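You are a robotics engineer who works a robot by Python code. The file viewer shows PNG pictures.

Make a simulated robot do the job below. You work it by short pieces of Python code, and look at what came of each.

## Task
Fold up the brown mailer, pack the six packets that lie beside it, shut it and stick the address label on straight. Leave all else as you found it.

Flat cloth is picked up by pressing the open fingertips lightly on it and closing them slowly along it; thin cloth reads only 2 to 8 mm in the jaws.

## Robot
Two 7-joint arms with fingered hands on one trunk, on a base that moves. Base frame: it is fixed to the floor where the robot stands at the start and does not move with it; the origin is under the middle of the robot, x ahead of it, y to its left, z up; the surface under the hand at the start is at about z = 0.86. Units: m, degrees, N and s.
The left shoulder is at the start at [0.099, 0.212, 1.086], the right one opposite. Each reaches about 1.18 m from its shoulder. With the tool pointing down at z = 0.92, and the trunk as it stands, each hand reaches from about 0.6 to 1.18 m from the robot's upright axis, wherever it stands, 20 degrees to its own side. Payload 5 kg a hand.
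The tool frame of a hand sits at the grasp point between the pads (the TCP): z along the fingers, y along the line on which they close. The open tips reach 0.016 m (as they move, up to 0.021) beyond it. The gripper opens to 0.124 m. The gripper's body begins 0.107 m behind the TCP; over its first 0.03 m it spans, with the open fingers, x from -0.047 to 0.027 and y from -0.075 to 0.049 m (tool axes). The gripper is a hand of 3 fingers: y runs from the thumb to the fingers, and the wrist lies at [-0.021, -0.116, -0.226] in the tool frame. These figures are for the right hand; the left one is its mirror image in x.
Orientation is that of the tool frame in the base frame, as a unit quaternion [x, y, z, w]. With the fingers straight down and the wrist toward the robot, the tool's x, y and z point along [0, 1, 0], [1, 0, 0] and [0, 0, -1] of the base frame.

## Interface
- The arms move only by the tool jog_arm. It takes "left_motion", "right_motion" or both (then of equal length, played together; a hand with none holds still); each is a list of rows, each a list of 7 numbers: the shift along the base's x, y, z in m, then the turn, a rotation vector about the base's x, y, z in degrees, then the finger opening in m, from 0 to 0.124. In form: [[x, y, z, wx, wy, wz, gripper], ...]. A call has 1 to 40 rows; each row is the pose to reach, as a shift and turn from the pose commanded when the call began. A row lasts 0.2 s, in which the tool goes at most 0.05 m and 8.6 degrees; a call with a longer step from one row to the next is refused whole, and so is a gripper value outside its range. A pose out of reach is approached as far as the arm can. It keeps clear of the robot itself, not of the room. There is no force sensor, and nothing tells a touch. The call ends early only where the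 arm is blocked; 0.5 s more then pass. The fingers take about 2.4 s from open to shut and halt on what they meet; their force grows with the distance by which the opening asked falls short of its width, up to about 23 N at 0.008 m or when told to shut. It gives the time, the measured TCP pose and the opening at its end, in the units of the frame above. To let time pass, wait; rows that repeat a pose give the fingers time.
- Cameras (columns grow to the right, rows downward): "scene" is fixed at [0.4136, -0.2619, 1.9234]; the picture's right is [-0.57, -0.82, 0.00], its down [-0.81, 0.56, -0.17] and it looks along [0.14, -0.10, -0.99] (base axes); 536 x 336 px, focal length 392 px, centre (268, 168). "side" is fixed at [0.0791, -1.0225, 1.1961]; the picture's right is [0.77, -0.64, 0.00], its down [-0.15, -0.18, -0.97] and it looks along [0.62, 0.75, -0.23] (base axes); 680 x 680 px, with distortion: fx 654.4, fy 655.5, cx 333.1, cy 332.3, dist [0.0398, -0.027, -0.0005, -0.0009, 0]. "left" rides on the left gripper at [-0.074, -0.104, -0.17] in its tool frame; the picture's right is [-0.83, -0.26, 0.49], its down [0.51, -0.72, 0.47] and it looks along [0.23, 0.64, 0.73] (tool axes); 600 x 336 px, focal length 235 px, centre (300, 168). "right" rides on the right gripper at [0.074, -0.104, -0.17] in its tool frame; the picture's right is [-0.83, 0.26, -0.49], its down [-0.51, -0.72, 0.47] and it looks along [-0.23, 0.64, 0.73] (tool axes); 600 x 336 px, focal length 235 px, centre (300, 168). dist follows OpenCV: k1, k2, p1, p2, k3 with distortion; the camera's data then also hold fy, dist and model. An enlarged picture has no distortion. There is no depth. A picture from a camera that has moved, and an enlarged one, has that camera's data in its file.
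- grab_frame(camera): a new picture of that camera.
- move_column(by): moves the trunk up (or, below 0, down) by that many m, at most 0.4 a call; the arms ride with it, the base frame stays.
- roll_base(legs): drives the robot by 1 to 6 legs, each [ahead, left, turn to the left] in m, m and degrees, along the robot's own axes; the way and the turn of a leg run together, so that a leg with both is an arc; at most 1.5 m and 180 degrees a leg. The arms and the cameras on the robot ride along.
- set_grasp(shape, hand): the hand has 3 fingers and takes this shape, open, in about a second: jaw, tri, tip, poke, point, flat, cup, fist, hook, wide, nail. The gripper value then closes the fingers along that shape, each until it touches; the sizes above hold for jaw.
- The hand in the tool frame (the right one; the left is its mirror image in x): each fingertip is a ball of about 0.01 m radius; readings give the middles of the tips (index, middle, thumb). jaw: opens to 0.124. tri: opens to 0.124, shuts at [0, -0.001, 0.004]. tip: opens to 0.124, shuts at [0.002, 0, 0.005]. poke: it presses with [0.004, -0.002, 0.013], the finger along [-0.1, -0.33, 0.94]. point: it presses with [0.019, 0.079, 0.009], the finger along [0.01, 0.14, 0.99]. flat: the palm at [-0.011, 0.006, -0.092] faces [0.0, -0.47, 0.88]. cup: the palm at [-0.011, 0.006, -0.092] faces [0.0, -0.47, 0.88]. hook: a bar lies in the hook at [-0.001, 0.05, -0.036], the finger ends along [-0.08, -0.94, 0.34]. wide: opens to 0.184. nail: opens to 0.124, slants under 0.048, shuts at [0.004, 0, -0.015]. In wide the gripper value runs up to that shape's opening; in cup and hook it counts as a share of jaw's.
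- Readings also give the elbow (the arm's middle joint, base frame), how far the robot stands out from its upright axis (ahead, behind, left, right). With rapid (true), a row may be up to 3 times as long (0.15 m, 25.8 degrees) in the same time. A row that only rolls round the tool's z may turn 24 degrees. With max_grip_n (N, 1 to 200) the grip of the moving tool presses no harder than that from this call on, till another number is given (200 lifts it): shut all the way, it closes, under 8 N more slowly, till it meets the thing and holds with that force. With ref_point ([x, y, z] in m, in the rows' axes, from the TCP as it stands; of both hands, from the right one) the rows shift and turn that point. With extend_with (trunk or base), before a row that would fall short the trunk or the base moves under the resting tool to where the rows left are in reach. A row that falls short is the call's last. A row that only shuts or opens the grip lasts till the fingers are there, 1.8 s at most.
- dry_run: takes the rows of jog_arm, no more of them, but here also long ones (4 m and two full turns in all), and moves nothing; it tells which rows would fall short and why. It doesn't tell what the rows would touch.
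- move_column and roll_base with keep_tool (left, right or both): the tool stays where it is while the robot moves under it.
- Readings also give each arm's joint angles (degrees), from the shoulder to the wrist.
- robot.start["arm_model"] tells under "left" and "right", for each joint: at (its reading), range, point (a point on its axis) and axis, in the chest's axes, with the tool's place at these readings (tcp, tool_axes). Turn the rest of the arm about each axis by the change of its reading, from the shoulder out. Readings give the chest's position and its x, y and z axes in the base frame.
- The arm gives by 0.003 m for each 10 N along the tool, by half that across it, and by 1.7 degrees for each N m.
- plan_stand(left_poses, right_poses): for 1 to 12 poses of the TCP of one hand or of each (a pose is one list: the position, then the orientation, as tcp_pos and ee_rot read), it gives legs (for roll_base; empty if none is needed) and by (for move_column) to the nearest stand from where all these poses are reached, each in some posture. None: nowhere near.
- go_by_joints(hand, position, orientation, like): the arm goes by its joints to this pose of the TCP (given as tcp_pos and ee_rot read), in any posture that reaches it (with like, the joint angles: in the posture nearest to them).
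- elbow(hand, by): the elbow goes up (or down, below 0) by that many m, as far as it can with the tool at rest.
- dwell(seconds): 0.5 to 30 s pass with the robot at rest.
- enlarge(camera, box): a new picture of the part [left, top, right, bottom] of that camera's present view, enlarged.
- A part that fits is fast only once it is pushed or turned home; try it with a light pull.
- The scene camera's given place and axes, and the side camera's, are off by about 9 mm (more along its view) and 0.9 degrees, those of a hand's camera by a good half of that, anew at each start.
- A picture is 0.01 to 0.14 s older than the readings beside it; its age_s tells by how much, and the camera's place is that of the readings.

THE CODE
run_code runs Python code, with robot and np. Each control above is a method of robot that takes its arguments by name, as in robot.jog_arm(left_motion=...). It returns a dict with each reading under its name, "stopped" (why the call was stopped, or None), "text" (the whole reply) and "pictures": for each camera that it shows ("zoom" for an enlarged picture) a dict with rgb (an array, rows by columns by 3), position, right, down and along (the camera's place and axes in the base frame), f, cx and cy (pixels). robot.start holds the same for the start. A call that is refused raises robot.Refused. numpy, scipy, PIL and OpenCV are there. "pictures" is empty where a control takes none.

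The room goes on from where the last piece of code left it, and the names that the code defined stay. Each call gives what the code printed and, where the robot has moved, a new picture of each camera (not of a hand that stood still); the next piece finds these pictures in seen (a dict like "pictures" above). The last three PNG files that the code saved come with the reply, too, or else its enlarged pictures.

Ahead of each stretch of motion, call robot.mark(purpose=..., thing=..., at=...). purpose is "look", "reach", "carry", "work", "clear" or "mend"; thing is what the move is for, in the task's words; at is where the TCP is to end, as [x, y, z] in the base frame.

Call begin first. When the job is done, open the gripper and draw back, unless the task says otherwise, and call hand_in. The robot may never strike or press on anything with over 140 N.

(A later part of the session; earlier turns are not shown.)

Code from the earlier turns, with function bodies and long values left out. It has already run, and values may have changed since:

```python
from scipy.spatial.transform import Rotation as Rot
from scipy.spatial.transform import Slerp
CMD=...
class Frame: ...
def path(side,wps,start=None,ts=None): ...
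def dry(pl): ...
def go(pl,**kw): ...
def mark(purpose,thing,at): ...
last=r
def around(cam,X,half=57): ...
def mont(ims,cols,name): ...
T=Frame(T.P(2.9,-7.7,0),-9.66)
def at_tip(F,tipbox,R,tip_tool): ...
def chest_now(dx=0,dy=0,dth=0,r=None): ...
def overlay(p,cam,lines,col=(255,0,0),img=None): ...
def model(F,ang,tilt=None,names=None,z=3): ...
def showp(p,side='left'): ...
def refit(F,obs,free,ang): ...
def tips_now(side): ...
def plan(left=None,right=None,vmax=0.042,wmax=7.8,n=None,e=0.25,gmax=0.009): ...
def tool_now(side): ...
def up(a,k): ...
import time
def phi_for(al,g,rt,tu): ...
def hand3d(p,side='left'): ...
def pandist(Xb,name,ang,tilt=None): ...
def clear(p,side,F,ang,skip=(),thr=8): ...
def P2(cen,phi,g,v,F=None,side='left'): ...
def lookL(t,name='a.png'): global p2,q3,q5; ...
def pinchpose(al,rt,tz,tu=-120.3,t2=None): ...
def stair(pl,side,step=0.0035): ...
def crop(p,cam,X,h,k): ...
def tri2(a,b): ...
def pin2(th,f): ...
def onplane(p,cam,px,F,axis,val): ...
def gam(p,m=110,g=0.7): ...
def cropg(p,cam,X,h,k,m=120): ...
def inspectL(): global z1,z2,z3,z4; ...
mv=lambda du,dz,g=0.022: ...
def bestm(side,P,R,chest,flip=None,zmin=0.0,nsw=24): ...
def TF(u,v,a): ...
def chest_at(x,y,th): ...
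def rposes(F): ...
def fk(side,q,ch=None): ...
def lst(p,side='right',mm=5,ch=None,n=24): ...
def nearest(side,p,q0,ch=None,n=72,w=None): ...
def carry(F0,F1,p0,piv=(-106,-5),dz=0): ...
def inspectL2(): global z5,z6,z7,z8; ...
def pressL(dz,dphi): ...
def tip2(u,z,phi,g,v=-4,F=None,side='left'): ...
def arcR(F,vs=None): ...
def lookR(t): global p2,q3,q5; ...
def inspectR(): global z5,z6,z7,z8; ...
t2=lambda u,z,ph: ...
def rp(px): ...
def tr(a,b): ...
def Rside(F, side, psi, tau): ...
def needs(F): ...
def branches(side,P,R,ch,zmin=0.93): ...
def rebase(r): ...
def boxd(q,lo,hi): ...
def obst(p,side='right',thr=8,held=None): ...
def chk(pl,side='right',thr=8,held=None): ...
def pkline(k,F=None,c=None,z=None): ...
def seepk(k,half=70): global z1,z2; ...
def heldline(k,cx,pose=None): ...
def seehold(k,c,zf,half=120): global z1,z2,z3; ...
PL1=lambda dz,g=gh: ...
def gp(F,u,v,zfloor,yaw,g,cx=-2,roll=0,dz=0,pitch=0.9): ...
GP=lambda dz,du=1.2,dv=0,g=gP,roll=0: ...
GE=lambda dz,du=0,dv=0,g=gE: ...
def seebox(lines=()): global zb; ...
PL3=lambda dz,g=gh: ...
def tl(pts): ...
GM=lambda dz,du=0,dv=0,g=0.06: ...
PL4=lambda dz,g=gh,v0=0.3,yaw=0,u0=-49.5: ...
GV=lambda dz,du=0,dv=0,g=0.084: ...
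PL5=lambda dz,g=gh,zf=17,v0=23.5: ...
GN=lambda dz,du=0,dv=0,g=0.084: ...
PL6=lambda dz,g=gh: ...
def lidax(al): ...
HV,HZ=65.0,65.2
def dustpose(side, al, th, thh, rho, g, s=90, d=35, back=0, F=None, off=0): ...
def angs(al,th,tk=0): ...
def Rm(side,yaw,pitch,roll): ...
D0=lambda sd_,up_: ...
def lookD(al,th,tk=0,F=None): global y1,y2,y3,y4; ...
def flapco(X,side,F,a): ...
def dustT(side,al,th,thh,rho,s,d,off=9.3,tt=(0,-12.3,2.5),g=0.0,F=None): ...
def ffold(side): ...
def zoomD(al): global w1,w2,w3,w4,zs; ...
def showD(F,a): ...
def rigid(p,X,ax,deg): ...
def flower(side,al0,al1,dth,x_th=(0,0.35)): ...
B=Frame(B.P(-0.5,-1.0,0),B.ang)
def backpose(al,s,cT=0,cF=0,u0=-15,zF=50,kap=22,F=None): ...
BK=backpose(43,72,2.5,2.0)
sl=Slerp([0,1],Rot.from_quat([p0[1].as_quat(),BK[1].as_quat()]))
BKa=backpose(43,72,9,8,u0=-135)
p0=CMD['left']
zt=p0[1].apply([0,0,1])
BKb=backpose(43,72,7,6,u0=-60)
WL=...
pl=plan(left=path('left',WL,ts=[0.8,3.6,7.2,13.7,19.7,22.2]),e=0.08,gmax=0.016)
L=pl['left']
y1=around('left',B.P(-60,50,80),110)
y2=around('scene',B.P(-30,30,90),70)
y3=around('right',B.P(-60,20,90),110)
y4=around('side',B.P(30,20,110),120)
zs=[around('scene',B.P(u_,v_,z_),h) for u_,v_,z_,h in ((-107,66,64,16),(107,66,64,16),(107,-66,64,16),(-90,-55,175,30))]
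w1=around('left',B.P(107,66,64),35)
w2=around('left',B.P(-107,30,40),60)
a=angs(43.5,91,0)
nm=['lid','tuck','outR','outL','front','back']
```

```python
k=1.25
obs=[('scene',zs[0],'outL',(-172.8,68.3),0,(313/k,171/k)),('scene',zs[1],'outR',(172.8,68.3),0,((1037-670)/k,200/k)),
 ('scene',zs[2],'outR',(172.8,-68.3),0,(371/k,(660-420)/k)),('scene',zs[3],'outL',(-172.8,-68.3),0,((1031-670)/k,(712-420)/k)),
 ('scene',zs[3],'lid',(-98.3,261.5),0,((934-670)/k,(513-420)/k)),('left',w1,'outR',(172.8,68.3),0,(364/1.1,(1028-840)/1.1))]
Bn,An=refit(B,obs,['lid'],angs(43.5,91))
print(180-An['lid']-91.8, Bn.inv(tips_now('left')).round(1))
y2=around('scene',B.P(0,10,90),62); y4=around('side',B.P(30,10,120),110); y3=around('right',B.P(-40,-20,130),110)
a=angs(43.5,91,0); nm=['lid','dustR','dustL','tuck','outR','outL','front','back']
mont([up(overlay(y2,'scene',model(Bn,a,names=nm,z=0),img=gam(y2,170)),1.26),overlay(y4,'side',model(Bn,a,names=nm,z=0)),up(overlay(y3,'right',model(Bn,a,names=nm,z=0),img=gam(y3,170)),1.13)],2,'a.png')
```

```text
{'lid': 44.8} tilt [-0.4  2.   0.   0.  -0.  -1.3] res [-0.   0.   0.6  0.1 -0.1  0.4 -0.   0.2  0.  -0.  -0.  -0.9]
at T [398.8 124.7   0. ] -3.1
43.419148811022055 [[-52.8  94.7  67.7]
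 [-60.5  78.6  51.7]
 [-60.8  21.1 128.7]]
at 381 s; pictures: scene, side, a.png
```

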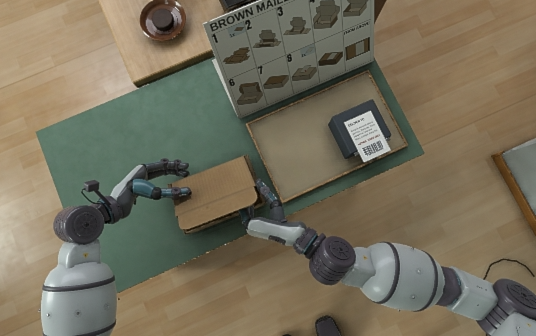

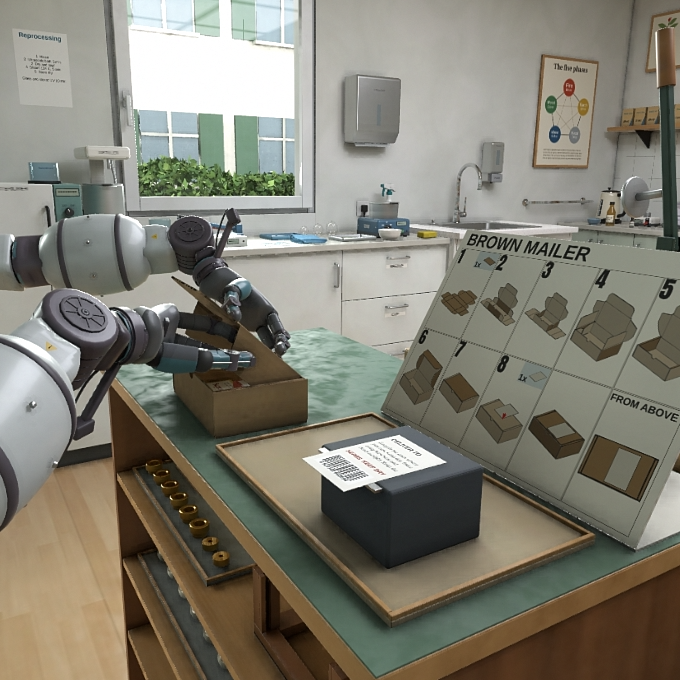

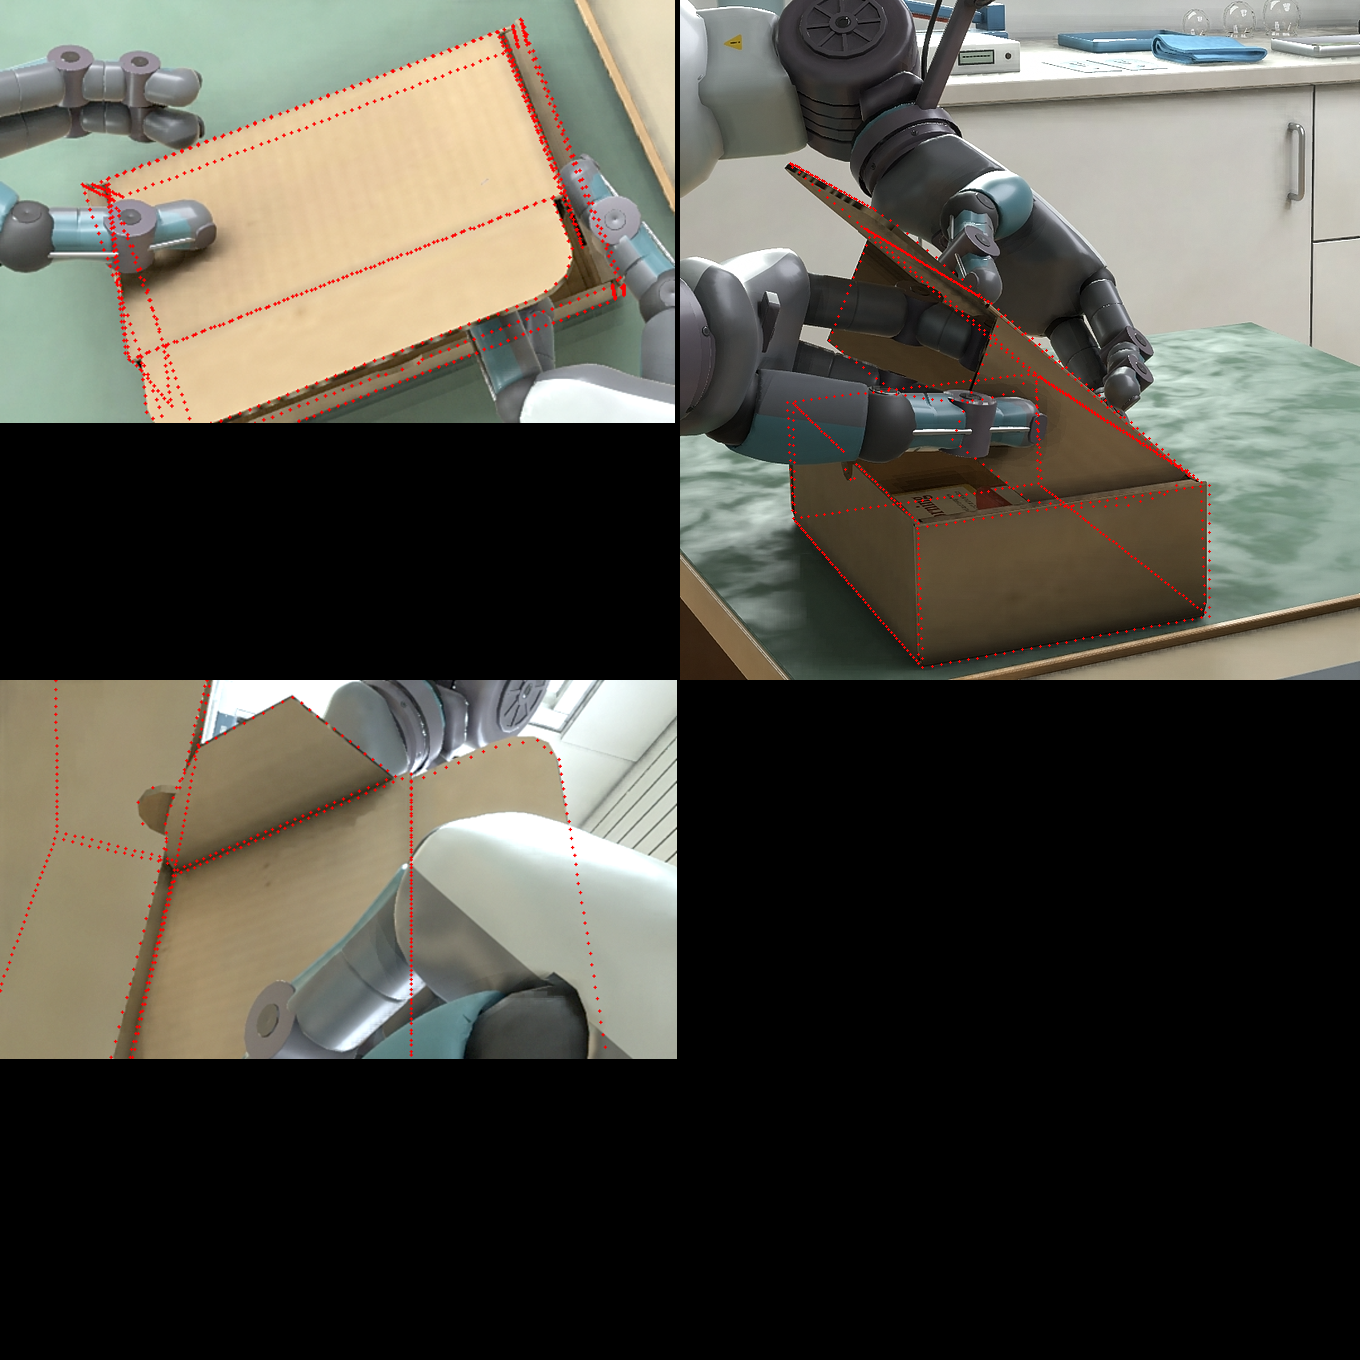

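```python
B=Bn
def tuckpt(al,th,d,off=0,u=-8):
    es,n=lidax(al); t=np.radians(th); e=np.cos(t)*es+np.sin(t)*n; o=np.sin(t)*es-np.cos(t)*n
    return np.array([u,HV,HZ])+131*es+d*e+off*o
def tuckpose(al,th,p,d=38,g=0.0,u=-8,yaw=0,tt=(-3,-2.0,3.5),off=0,F=None):
    F=F or B; R=F.R(yaw,p); return (at_tip(F,tuckpt(al,th,d,off,u),R,tt),R,g)
ch=chest_now()
for th,p in ((0,57),(15,76),(30,88),(50,98),(65,102),(80,100),(80,105),(80,110),(80,115)):
    P_=tuckpose(43.4,th,p); print(th,p,B.inv(P_[0]).round(0),clear(P_,'right',B,angs(43.4,91,th),thr=25,skip=('tuck','lid','feL','feR','beL','beR','dustR','dustL')),branches('right',P_[0],P_[1],ch,zmin=0.7))
BK=backpose(43.4,72,0.5,0.0,u0=-12,zF=51); showp(BK); print(BK[2],clear(BK,'left',B,angs(43.4,91),thr=8))
p0=CMD['right']; zt=p0[1].apply([0,0,1])
PRE=tuckpose(44,0,57,d=82,g=0.03); slr=Slerp([0,1],Rot.from_quat([p0[1].as_quat(),PRE[1].as_quat()]))
WR=[(p0[0]-zt*0.003,p0[1],0.016),(p0[0]-zt*0.054,p0[1],0.02),(B.P(80,-112,152),slr(0.25),0.024),(B.P(35,-120,205),slr(0.7),0.03),PRE]
plr=plan(right=path('right',WR,ts=[0.8,3.6,7.4,13,17.5]),e=0.1,gmax=0.016); L=plr['right']; L[0]=(p0[0],p0[1],0.016); plr['right']=[(p[0],p[1],max(p[2],0.016)) for p in L]; stair(plr,'right')
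q=np.array(last['right_joint angles'],float)
for i,p in enumerate(plr['right']):
    s=nearest('right',p,q,ch); q=s[1]; print(i,B.inv(p[0]).round(0),round(p[2],3),q.round(0),clear(p,'right',B,angs(44,91),thr=10,skip=('feR','beR')))
```

```text
0 57 [-11. -60. 185.] [] 24 [59, 25, -80, 119, -46, -89, 81] z1.02 | 24 [59, 25, -80, 119, 134, 89, -99] z1.02
15 76 [-11. -67. 176.] [] 32 [44, 23, -72, 111, -77, -76, 88] z0.95 | 32 [44, 23, -72, 111, 103, 76, -92] z0.95
30 88 [-11. -71. 166.] [] 40 [37, 20, -66, 103, -98, -71, 99] z0.92 | 40 [37, 20, -66, 103, 82, 71, -81] z0.92
50 98 [-11. -72. 152.] [] 39 [33, 17, -60, 95, -115, -71, 111] z0.90 | 39 [33, 17, -60, 95, 65, 71, -69] z0.90
65 102 [-11. -69. 142.] [] 37 [31, 15, -58, 90, -123, -72, 117] z0.90 | 37 [31, 15, -58, 90, 57, 72, -63] z0.90
80 100 [-11. -64. 134.] [] 37 [31, 15, -58, 90, -121, -71, 116] z0.89 | 37 [31, 15, -58, 90, 59, 71, -64] z0.89
80 105 [-11. -65. 134.] [] 35 [31, 13, -56, 86, -128, -74, 121] z0.89 | 35 [31, 13, -56, 86, 52, 74, -59] z0.89
80 110 [-11. -65. 133.] ['th-front 23'] 33 [37, 14, -63, 82, -126, -82, 121] z0.91 | 34 [31, 11, -54, 82, 46, 77, -54] z0.89
80 115 [-11. -65. 133.] ['th-front 19', 'cam-table 23'] 29 [37, 13, -61, 78, -132, -85, 125] z0.91 | 32 [32, 9, -52, 78, 40, 81, -50] z0.89
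[[-3.0, 91.0, 68.0], [-12.0, 77.0, 51.0], [-12.0, 21.0, 123.0]] wrist [-237.   23.  212.]
0.06913097365190463 ['md-back -0', 'th-lid 1']
0 [ 95. -23. 107.] 0.016 [ 32.  36. -45. 119. -14. -32. -20.] ['md-lid 0', 'md-tuck 9', 'th-dustR 5']
1 [ 94. -39. 111.] 0.016 [ 31.  37. -45. 122. -14. -33. -20.] ['md-lid 8', 'th-dustR 4']
2 [ 92. -64. 119.] 0.016 [ 29.  37. -45. 125. -16. -35. -20.] ['nail-dustR 10']
3 [ 90. -81. 126.] 0.021 [ 28.  37. -45. 127. -19. -37. -15.] []
4 [ 87. -96. 135.] 0.021 [ 23.  34. -41. 129. -21. -37. -13.] []
5 [  84. -107.  144.] 0.021 [ 20.  31. -39. 131. -24. -37. -11.] []
6 [  79. -112.  154.] 0.024 [ 17.  27. -37. 132. -26. -37.  -7.] []
7 [  72. -115.  165.] 0.024 [ 16.  24. -36. 132. -30. -38.  -2.] []
8 [  63. -117.  178.] 0.024 [ 13.  17. -33. 133. -31. -37.  -2.] []
9 [  53. -119.  191.] 0.03 [ 10.  10. -31. 133. -33. -36.  -1.] []
10 [  42. -120.  201.] 0.03 [  8.   3. -29. 133. -35. -35.   1.] []
11 [  31. -120.  207.] 0.03 [  5.  -5. -28. 132. -37. -32.   2.] []
12 [  20. -115.  211.] 0.03 [  3. -12. -26. 130. -39. -30.   2.] []
13 [   9. -107.  214.] 0.03 [  2. -19. -25. 129. -40. -27.   3.] []
14 [ -4. -97. 216.] 0.03 [  2. -22. -25. 126. -47. -26.  12.] []
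15 [-11. -90. 217.] 0.03 [  4. -22. -26. 125. -53. -28.  21.] []
at 381 s; pictures: none, as the robot has not moved
```

```python
pll=plan(left=path('left',[backpose(43.4,72,3.5,2.0,u0=-25,zF=51),BK],ts=[2,3.5]),vmax=0.02,e=0.3); stair(pll,'left'); nL=len(pll['left']); print(nL,[round(p[2],4) for p in pll['left']])
Rr=[tuple(CMD['right'])]*(nL-1)+plr['right']; Ll=pll['left']+[pll['left'][-1]]*(len(Rr)-nL)
pl={'left':Ll,'right':Rr}; dry(pl)
mark('reach','tuck flap of the mailer',PRE[0]); r=go(pl); time.sleep(0.5); tool_now('left'); tool_now('right'); print(B.inv(r['right_elbow']).round(0))
def lookT(al,tk,F=None):
    global y1,y2,y3,y4
    F=F or B; a=angs(al,91,tk); nm=['lid','dustR','dustL','tuck','outR','outL','front']; c=tuckpt(al,tk,20)
    y1=around('left',F.P(c+[0,10,-20]),110); y2=around('scene',F.P(0,0,90),66); y3=around('right',F.P(c+[0,0,-15]),110); y4=around('side',F.P(20,-10,115),110)
    mont([up(overlay(y1,'left',model(F,a,names=nm,z=0),img=gam(y1,190)),1.13),up(overlay(y3,'right',model(F,a,names=nm,z=0),img=gam(y3,170)),1.13),up(overlay(y2,'scene',model(F,a,names=nm,z=0),img=gam(y2,170)),1.26),overlay(y4,'side',model(F,a,names=nm,z=0))],2,'a.png')
lookT(43.5,0)
```

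```text
4 [0.0746, 0.0746, 0.0691, 0.0691]
19 rows: every row is in reach
left fingertips at the last pose, as now bent (base frame): [[0.665, -0.232, 0.925], [0.651, -0.22, 0.909], [0.594, -0.206, 0.984]]
right fingertips at the last pose, as now bent (base frame): [[0.494, -0.17, 1.074], [0.494, -0.199, 1.082], [0.484, -0.181, 1.062]]
t 385.0 stopped None
  left tcp [-12.8  55.1  93.4] err [ 0.5  0.1 -0.2] [-0.2 -0.   0.2] g 0.0696 q [57.3, 31.7, -40.5, 76.8, -88.0, 65.5, -120.8]
     tips(box) [[-2.7, 91.2, 68.1], [-12.0, 76.5, 51.5], [-11.8, 19.9, 124.1]] tool [[-8.7, 44.1, 4.9], [15.3, 44.3, 4.5], [0.4, -46.5, 3.8]]
  right tcp [-11.8 -90.2 216.3] err [-0.8 -0.1 -0.4] [ 0.1 -0.  -0.1] g 0.0282 q [15.4, -3.4, -37.1, 124.6, -59.7, -47.9, 42.0]
     tips(box) [[-20.5, -72.4, 234.7], [4.5, -73.1, 233.9], [-12.1, -101.4, 192.2]] tool [[8.7, 25.1, 4.9], [-16.3, 24.0, 4.8], [0.3, -26.3, 3.7]]
[[-9.0, 44.0, 5.0], [15.0, 44.0, 5.0], [-0.0, -45.0, 4.0]] 0.069 [[-3.0, 91.0, 69.0], [-12.0, 76.0, 53.0], [-12.0, 21.0, 124.0]]
[[9.0, 25.0, 6.0], [-15.0, 24.0, 6.0], [1.0, -26.0, 5.0]] 0.03 [[-20.0, -71.0, 235.0], [4.0, -72.0, 234.0], [-12.0, -100.0, 193.0]]
[ 243. -636.    9.]
at 385 s; pictures: scene, right, left, side, a.png
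```

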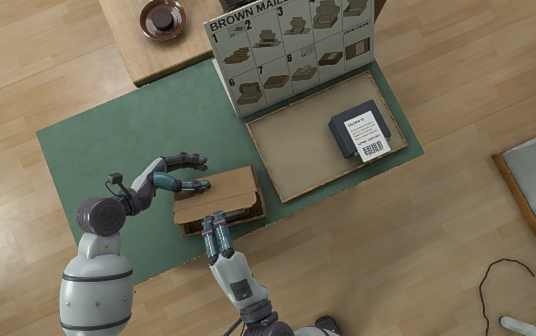

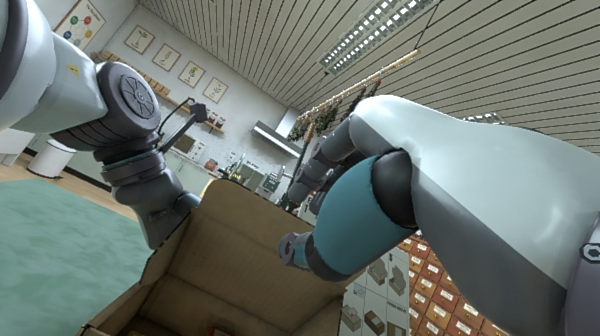

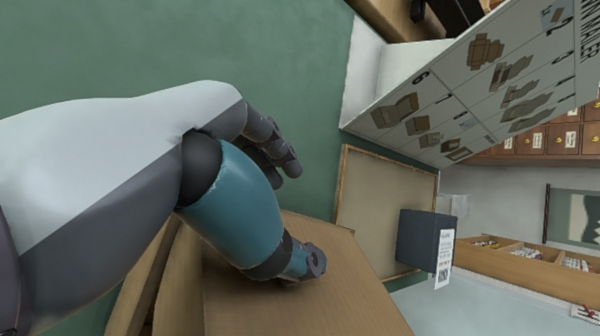

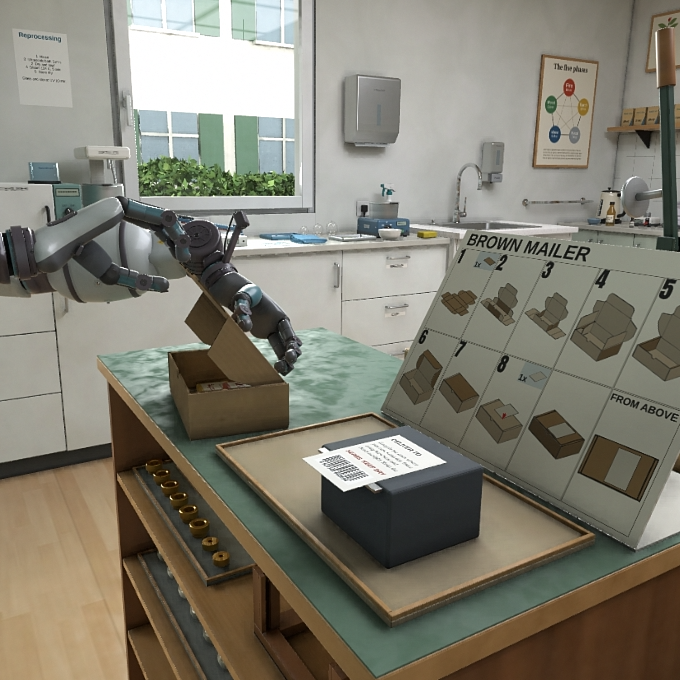

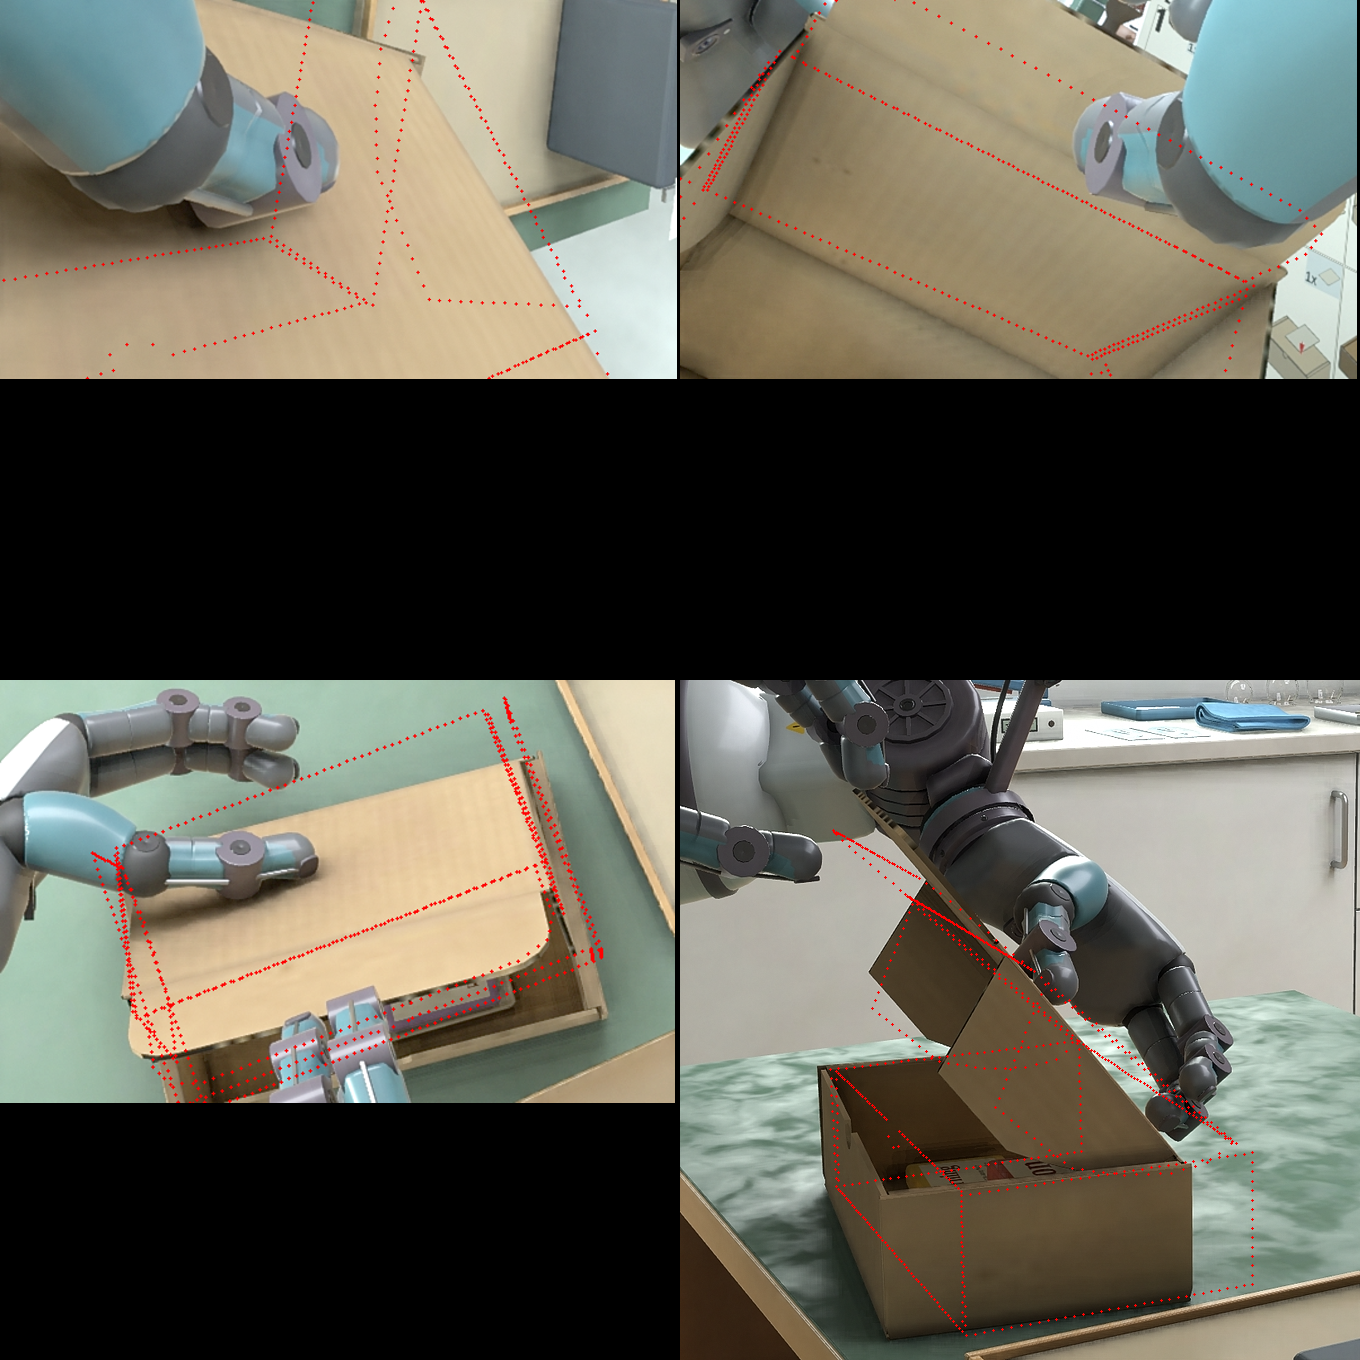

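```python
B_old=B
zs=[around('scene',B.P(u_,v_,z_),h) for u_,v_,z_,h in ((107,40,64,18),(100,-90,64,18),(-112,-72,64,18),(-92,-25,165,18))]
w3=around('side',B.P(95,-20,75),45); w1=around('right',B.P(-95,30,80),45)
mont([up(gam(z,170),1.25) for z in zs]+[gam(w3,130),up(gam(w1,130),1.1)],2,'a.png')
```

```text
at 385 s; pictures: none, as the robot has not moved
```

View /tmp/a.png

```text
The path /tmp/a.png does not exist. Please provide a valid path.
```

```python
import os; print(os.getcwd(),os.listdir('.')[:20])
mont([up(gam(z,170),1.25) for z in zs]+[gam(w3,130),up(gam(w1,130),1.1)],2,'m1.png')
```

```text
/workdir/runs/start0 ['now.json', '.link', 'a_hands.png', '.new', 'a.png', '.mark', 'c.png', '.shown', 'printed.txt', 'a_scene.png', 'pics', 'a_side.png', 'b.png']
at 385 s; pictures: none, as the robot has not moved
```

View /workdir/runs/start0/m1.png

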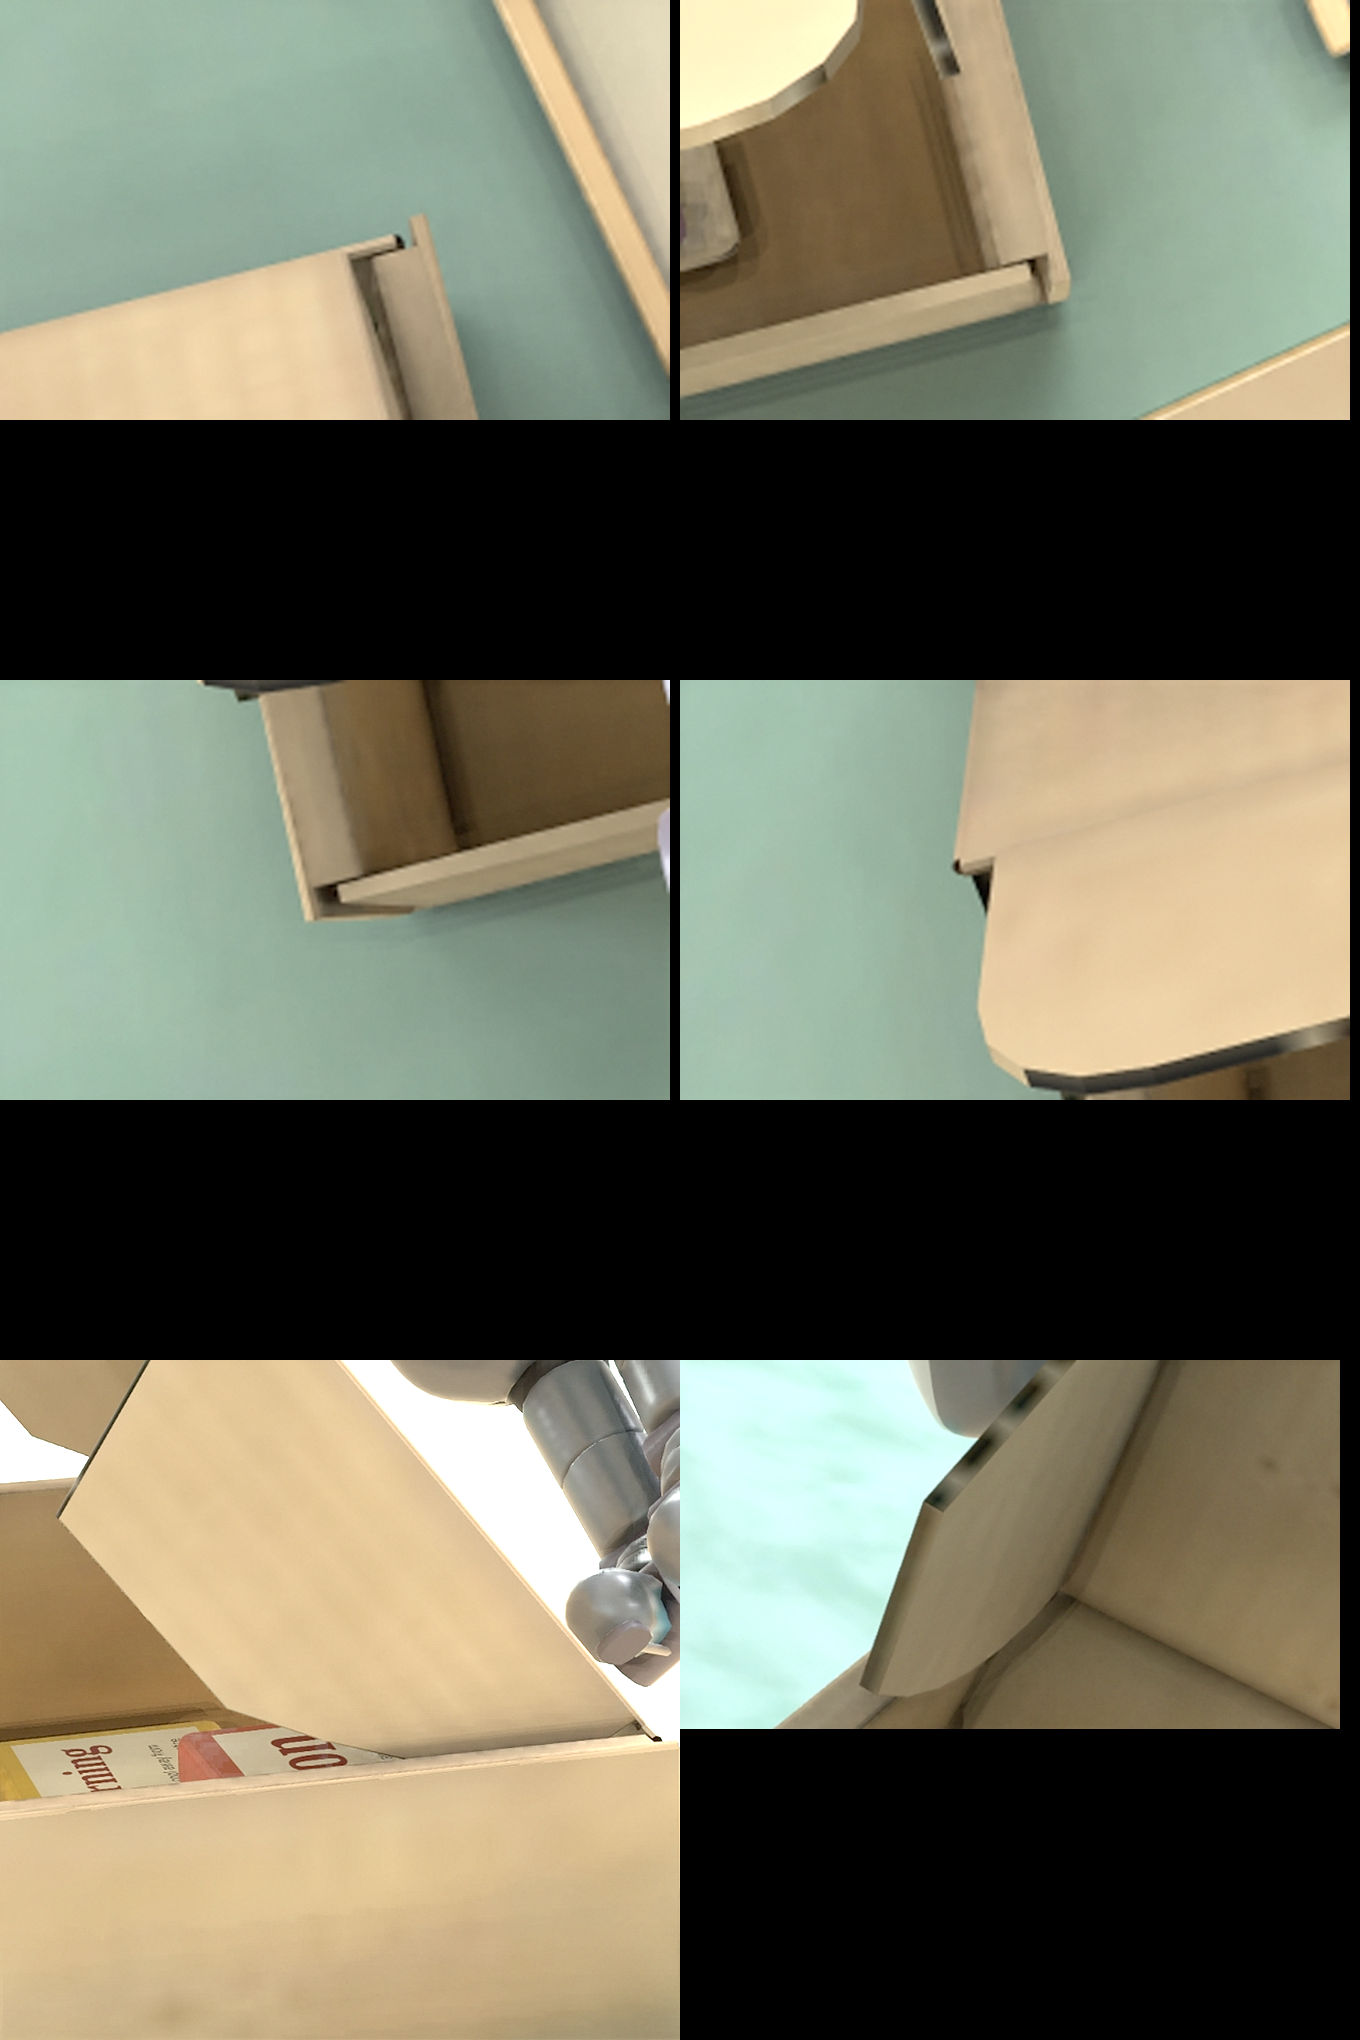

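```python
k=1.25
obs=[('scene',zs[0],'outR',(172.8,68.3),0,(425/k,214/k)),('scene',zs[1],'outR',(172.8,-68.3),0,((1066-680)/k,290/k)),
 ('scene',zs[2],'outL',(-172.8,-68.3),0,(305/k,(920-680)/k)),('scene',zs[3],'lid',(-98.3,261.5),0,((957-680)/k,(867-680)/k)),
 ('side',w3,'dustR',(152.2,235.5),0,(61,1519-1360)),('side',w3,'dustR',(152.2,188.5),0,(226,1709-1360)),
 ('right',w1,'dustL',(-152.2,235.5),0,((924-680)/1.1,(1500-1360)/1.1)),('right',w1,'dustL',(-152.2,188.5),0,((861-680)/1.1,(1686-1360)/1.1))]
Bn,An=refit(Frame(B.P(-3,-20,0),B.ang-6),obs,['lid','dustL','dustR'],angs(53,88))
al=180-An['lid']-91.8; print(al, Bn.inv(tips_now('left')).round(1).tolist(),Bn.inv(tips_now('right')).round(1).tolist())
print(T.inv(Bn.P(109,-67,0)),T.inv(Bn.P(-109,-67,0)))
print(clear(CMD['left'],'left',Bn,An,thr=25)); lookT(al,0,Bn)
```

```text
{'lid': 35.3, 'dustL': 89.8, 'dustR': 87.6} tilt [ 3.2  1.8  0.   0.   0.  -1.1] res [ 0.6  0.8  0.5 -0.7 -0.4  0.1 -0.7 -0.4 -0.1 -0.3  0.5 -0.1 -0.1  0.4 -0.4  0.4]
at T [398.2 106.2   0. ] -10.17
52.908880635831295 [[-16.5, 108.0, 68.7], [-23.7, 92.6, 52.7], [-16.7, 37.8, 123.7]] [[-14.1, -54.8, 234.7], [10.5, -52.4, 233.7], [-2.1, -82.4, 192.7]]
[493.6537  21.032    0.    ] [279.0763  59.5095   0.    ]
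['md-back 16', 'th-lid 2', 'th-dustL 21']
at 385 s; pictures: scene, side, a.png
```

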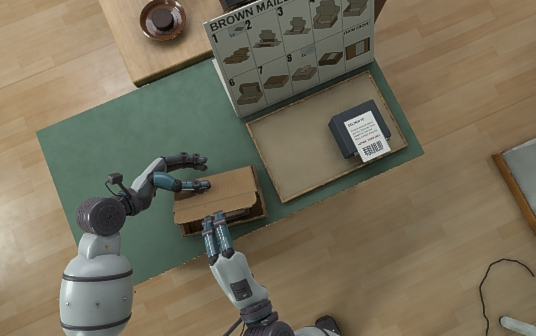

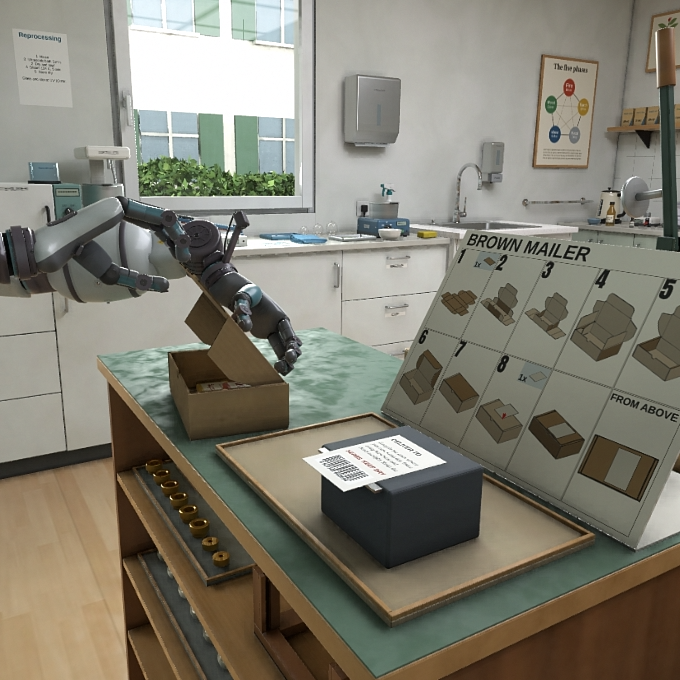

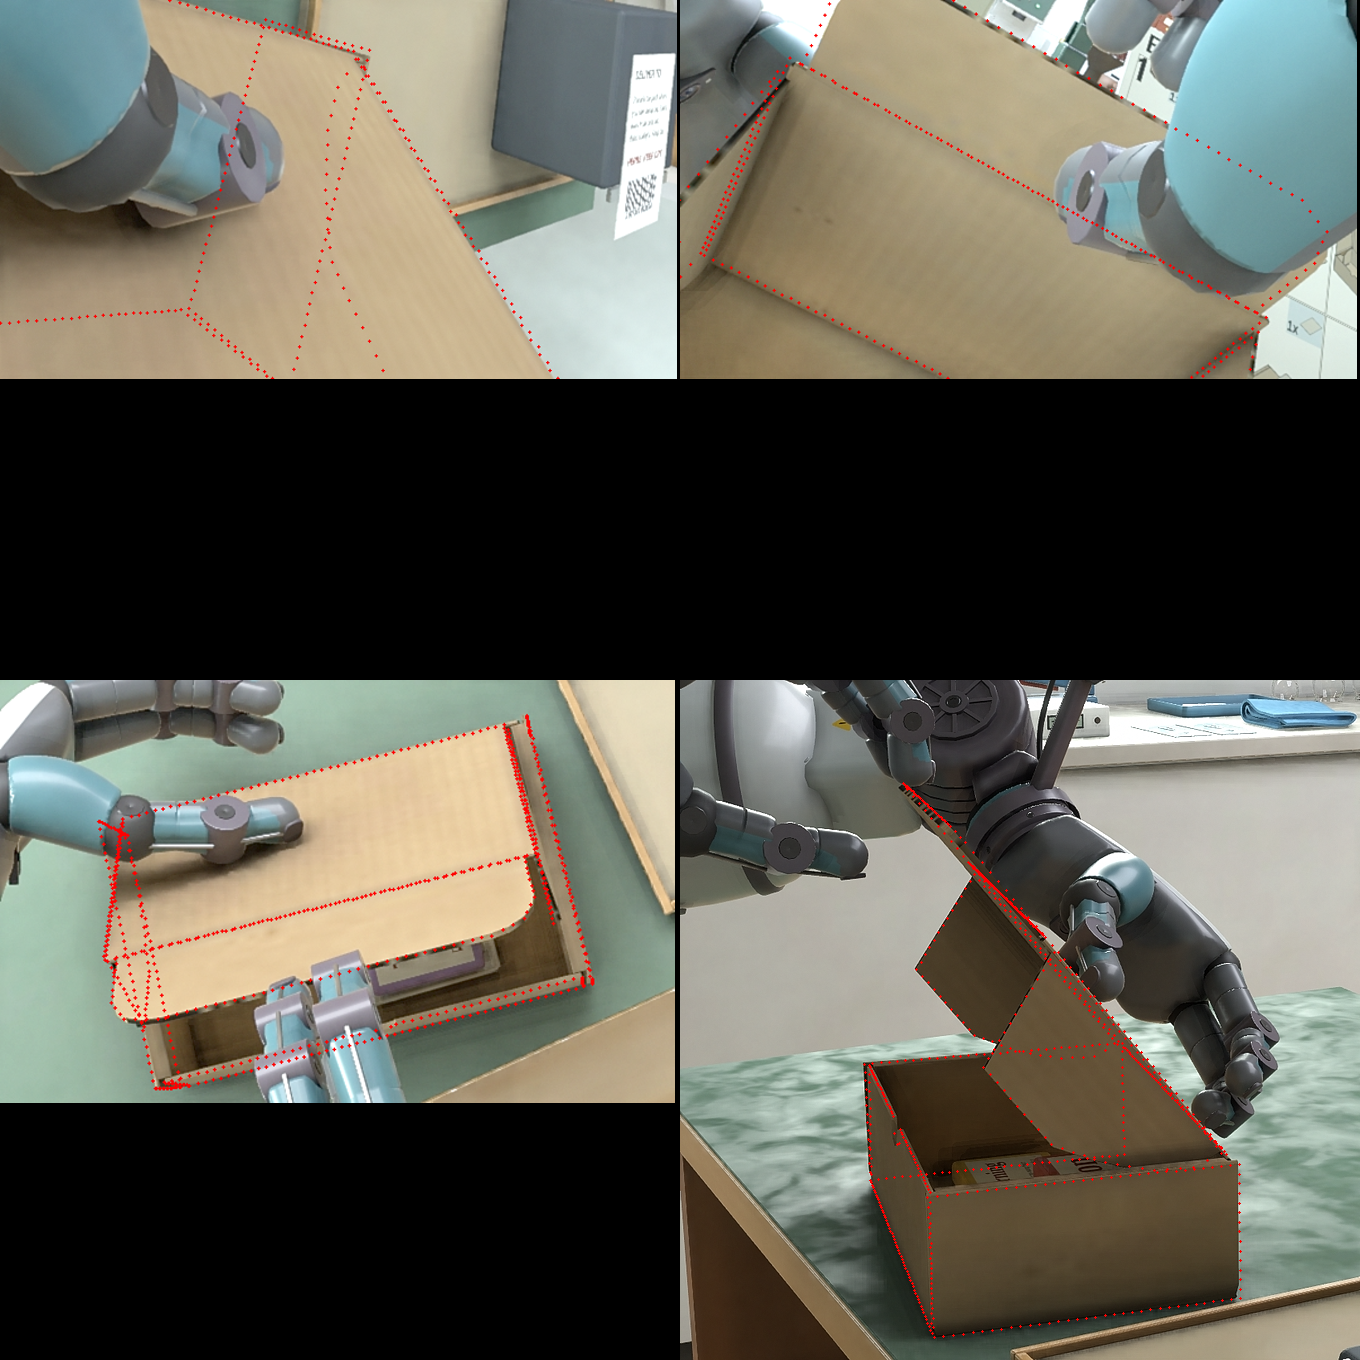

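```python
PIN=tuckpose(52.6,0,50,d=38,g=0.016,u=-12,F=Bn)
pl=plan(right=path('right',[tuckpose(53,0,52,d=56,g=0.024,u=-12,F=Bn),PIN],ts=[2,3.6]),vmax=0.014,e=0.3); stair(pl,'right')
pl['right'].append((PIN[0],PIN[1],0.0))
for i,p in enumerate(pl['right']): print(i,Bn.inv(p[0]).round(0),round(p[2],3),clear(p,'right',Bn,angs(53,89),thr=10,skip=('feR','beR')))
dry(pl); mark('reach','tuck flap of the mailer',PIN[0]); r=go(pl,max_grip_n=20); time.sleep(0.6); tool_now('right'); lookT(52.6,0,Bn)
```

```text
0 [ -9. -63. 218.] 0.03 ['nail-tuck 10']
1 [-15. -51. 218.] 0.025 ['nail-tuck 10']
2 [-16. -43. 213.] 0.02 ['nail-tuck 5']
3 [-15. -39. 203.] 0.016 ['nail-tuck 6']
4 [-15. -39. 203.] 0.0 ['th-tuck -1']
5 rows: every row is in reach
right fingertips at the last pose, as now bent (base frame): [[0.546, -0.181, 1.077], [0.537, -0.204, 1.077], [0.511, -0.178, 1.039]]
t 387.8 stopped None
  left tcp [-12.5  55.1  93.8] err [0.8 0.2 0.2] [-0.   0.   0.2] g 0.0696 q [57.2, 31.7, -40.5, 76.8, -88.0, 65.4, -120.8]
     tips(box) [[-2.5, 91.3, 68.6], [-11.7, 76.7, 51.9], [-11.5, 19.9, 124.3]] tool [[-8.7, 44.1, 4.9], [15.3, 44.3, 4.5], [0.4, -46.5, 3.8]]
  right tcp [-19.8 -54.4 202.5] err [-0.5  1.1 -0.7] [-0.1  0.3 -0.1] g 0.0 q [24.2, -3.9, -39.9, 118.4, -58.5, -63.3, 44.6]
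     tips(box) [[-26.8, -44.5, 205.7], [-2.6, -47.4, 206.8], [-19.7, -57.7, 193.3]] tool [[8.2, 8.2, 4.8], [-16.2, 9.2, 4.1], [-0.5, -9.1, 3.4]]
[[8.0, 8.0, 6.0], [-15.0, 10.0, 4.0], [1.0, -8.0, 4.0]] 0.0 [[-26.0, -45.0, 206.0], [-3.0, -48.0, 208.0], [-20.0, -58.0, 195.0]]
at 388 s; pictures: scene, right, side, a.png
```

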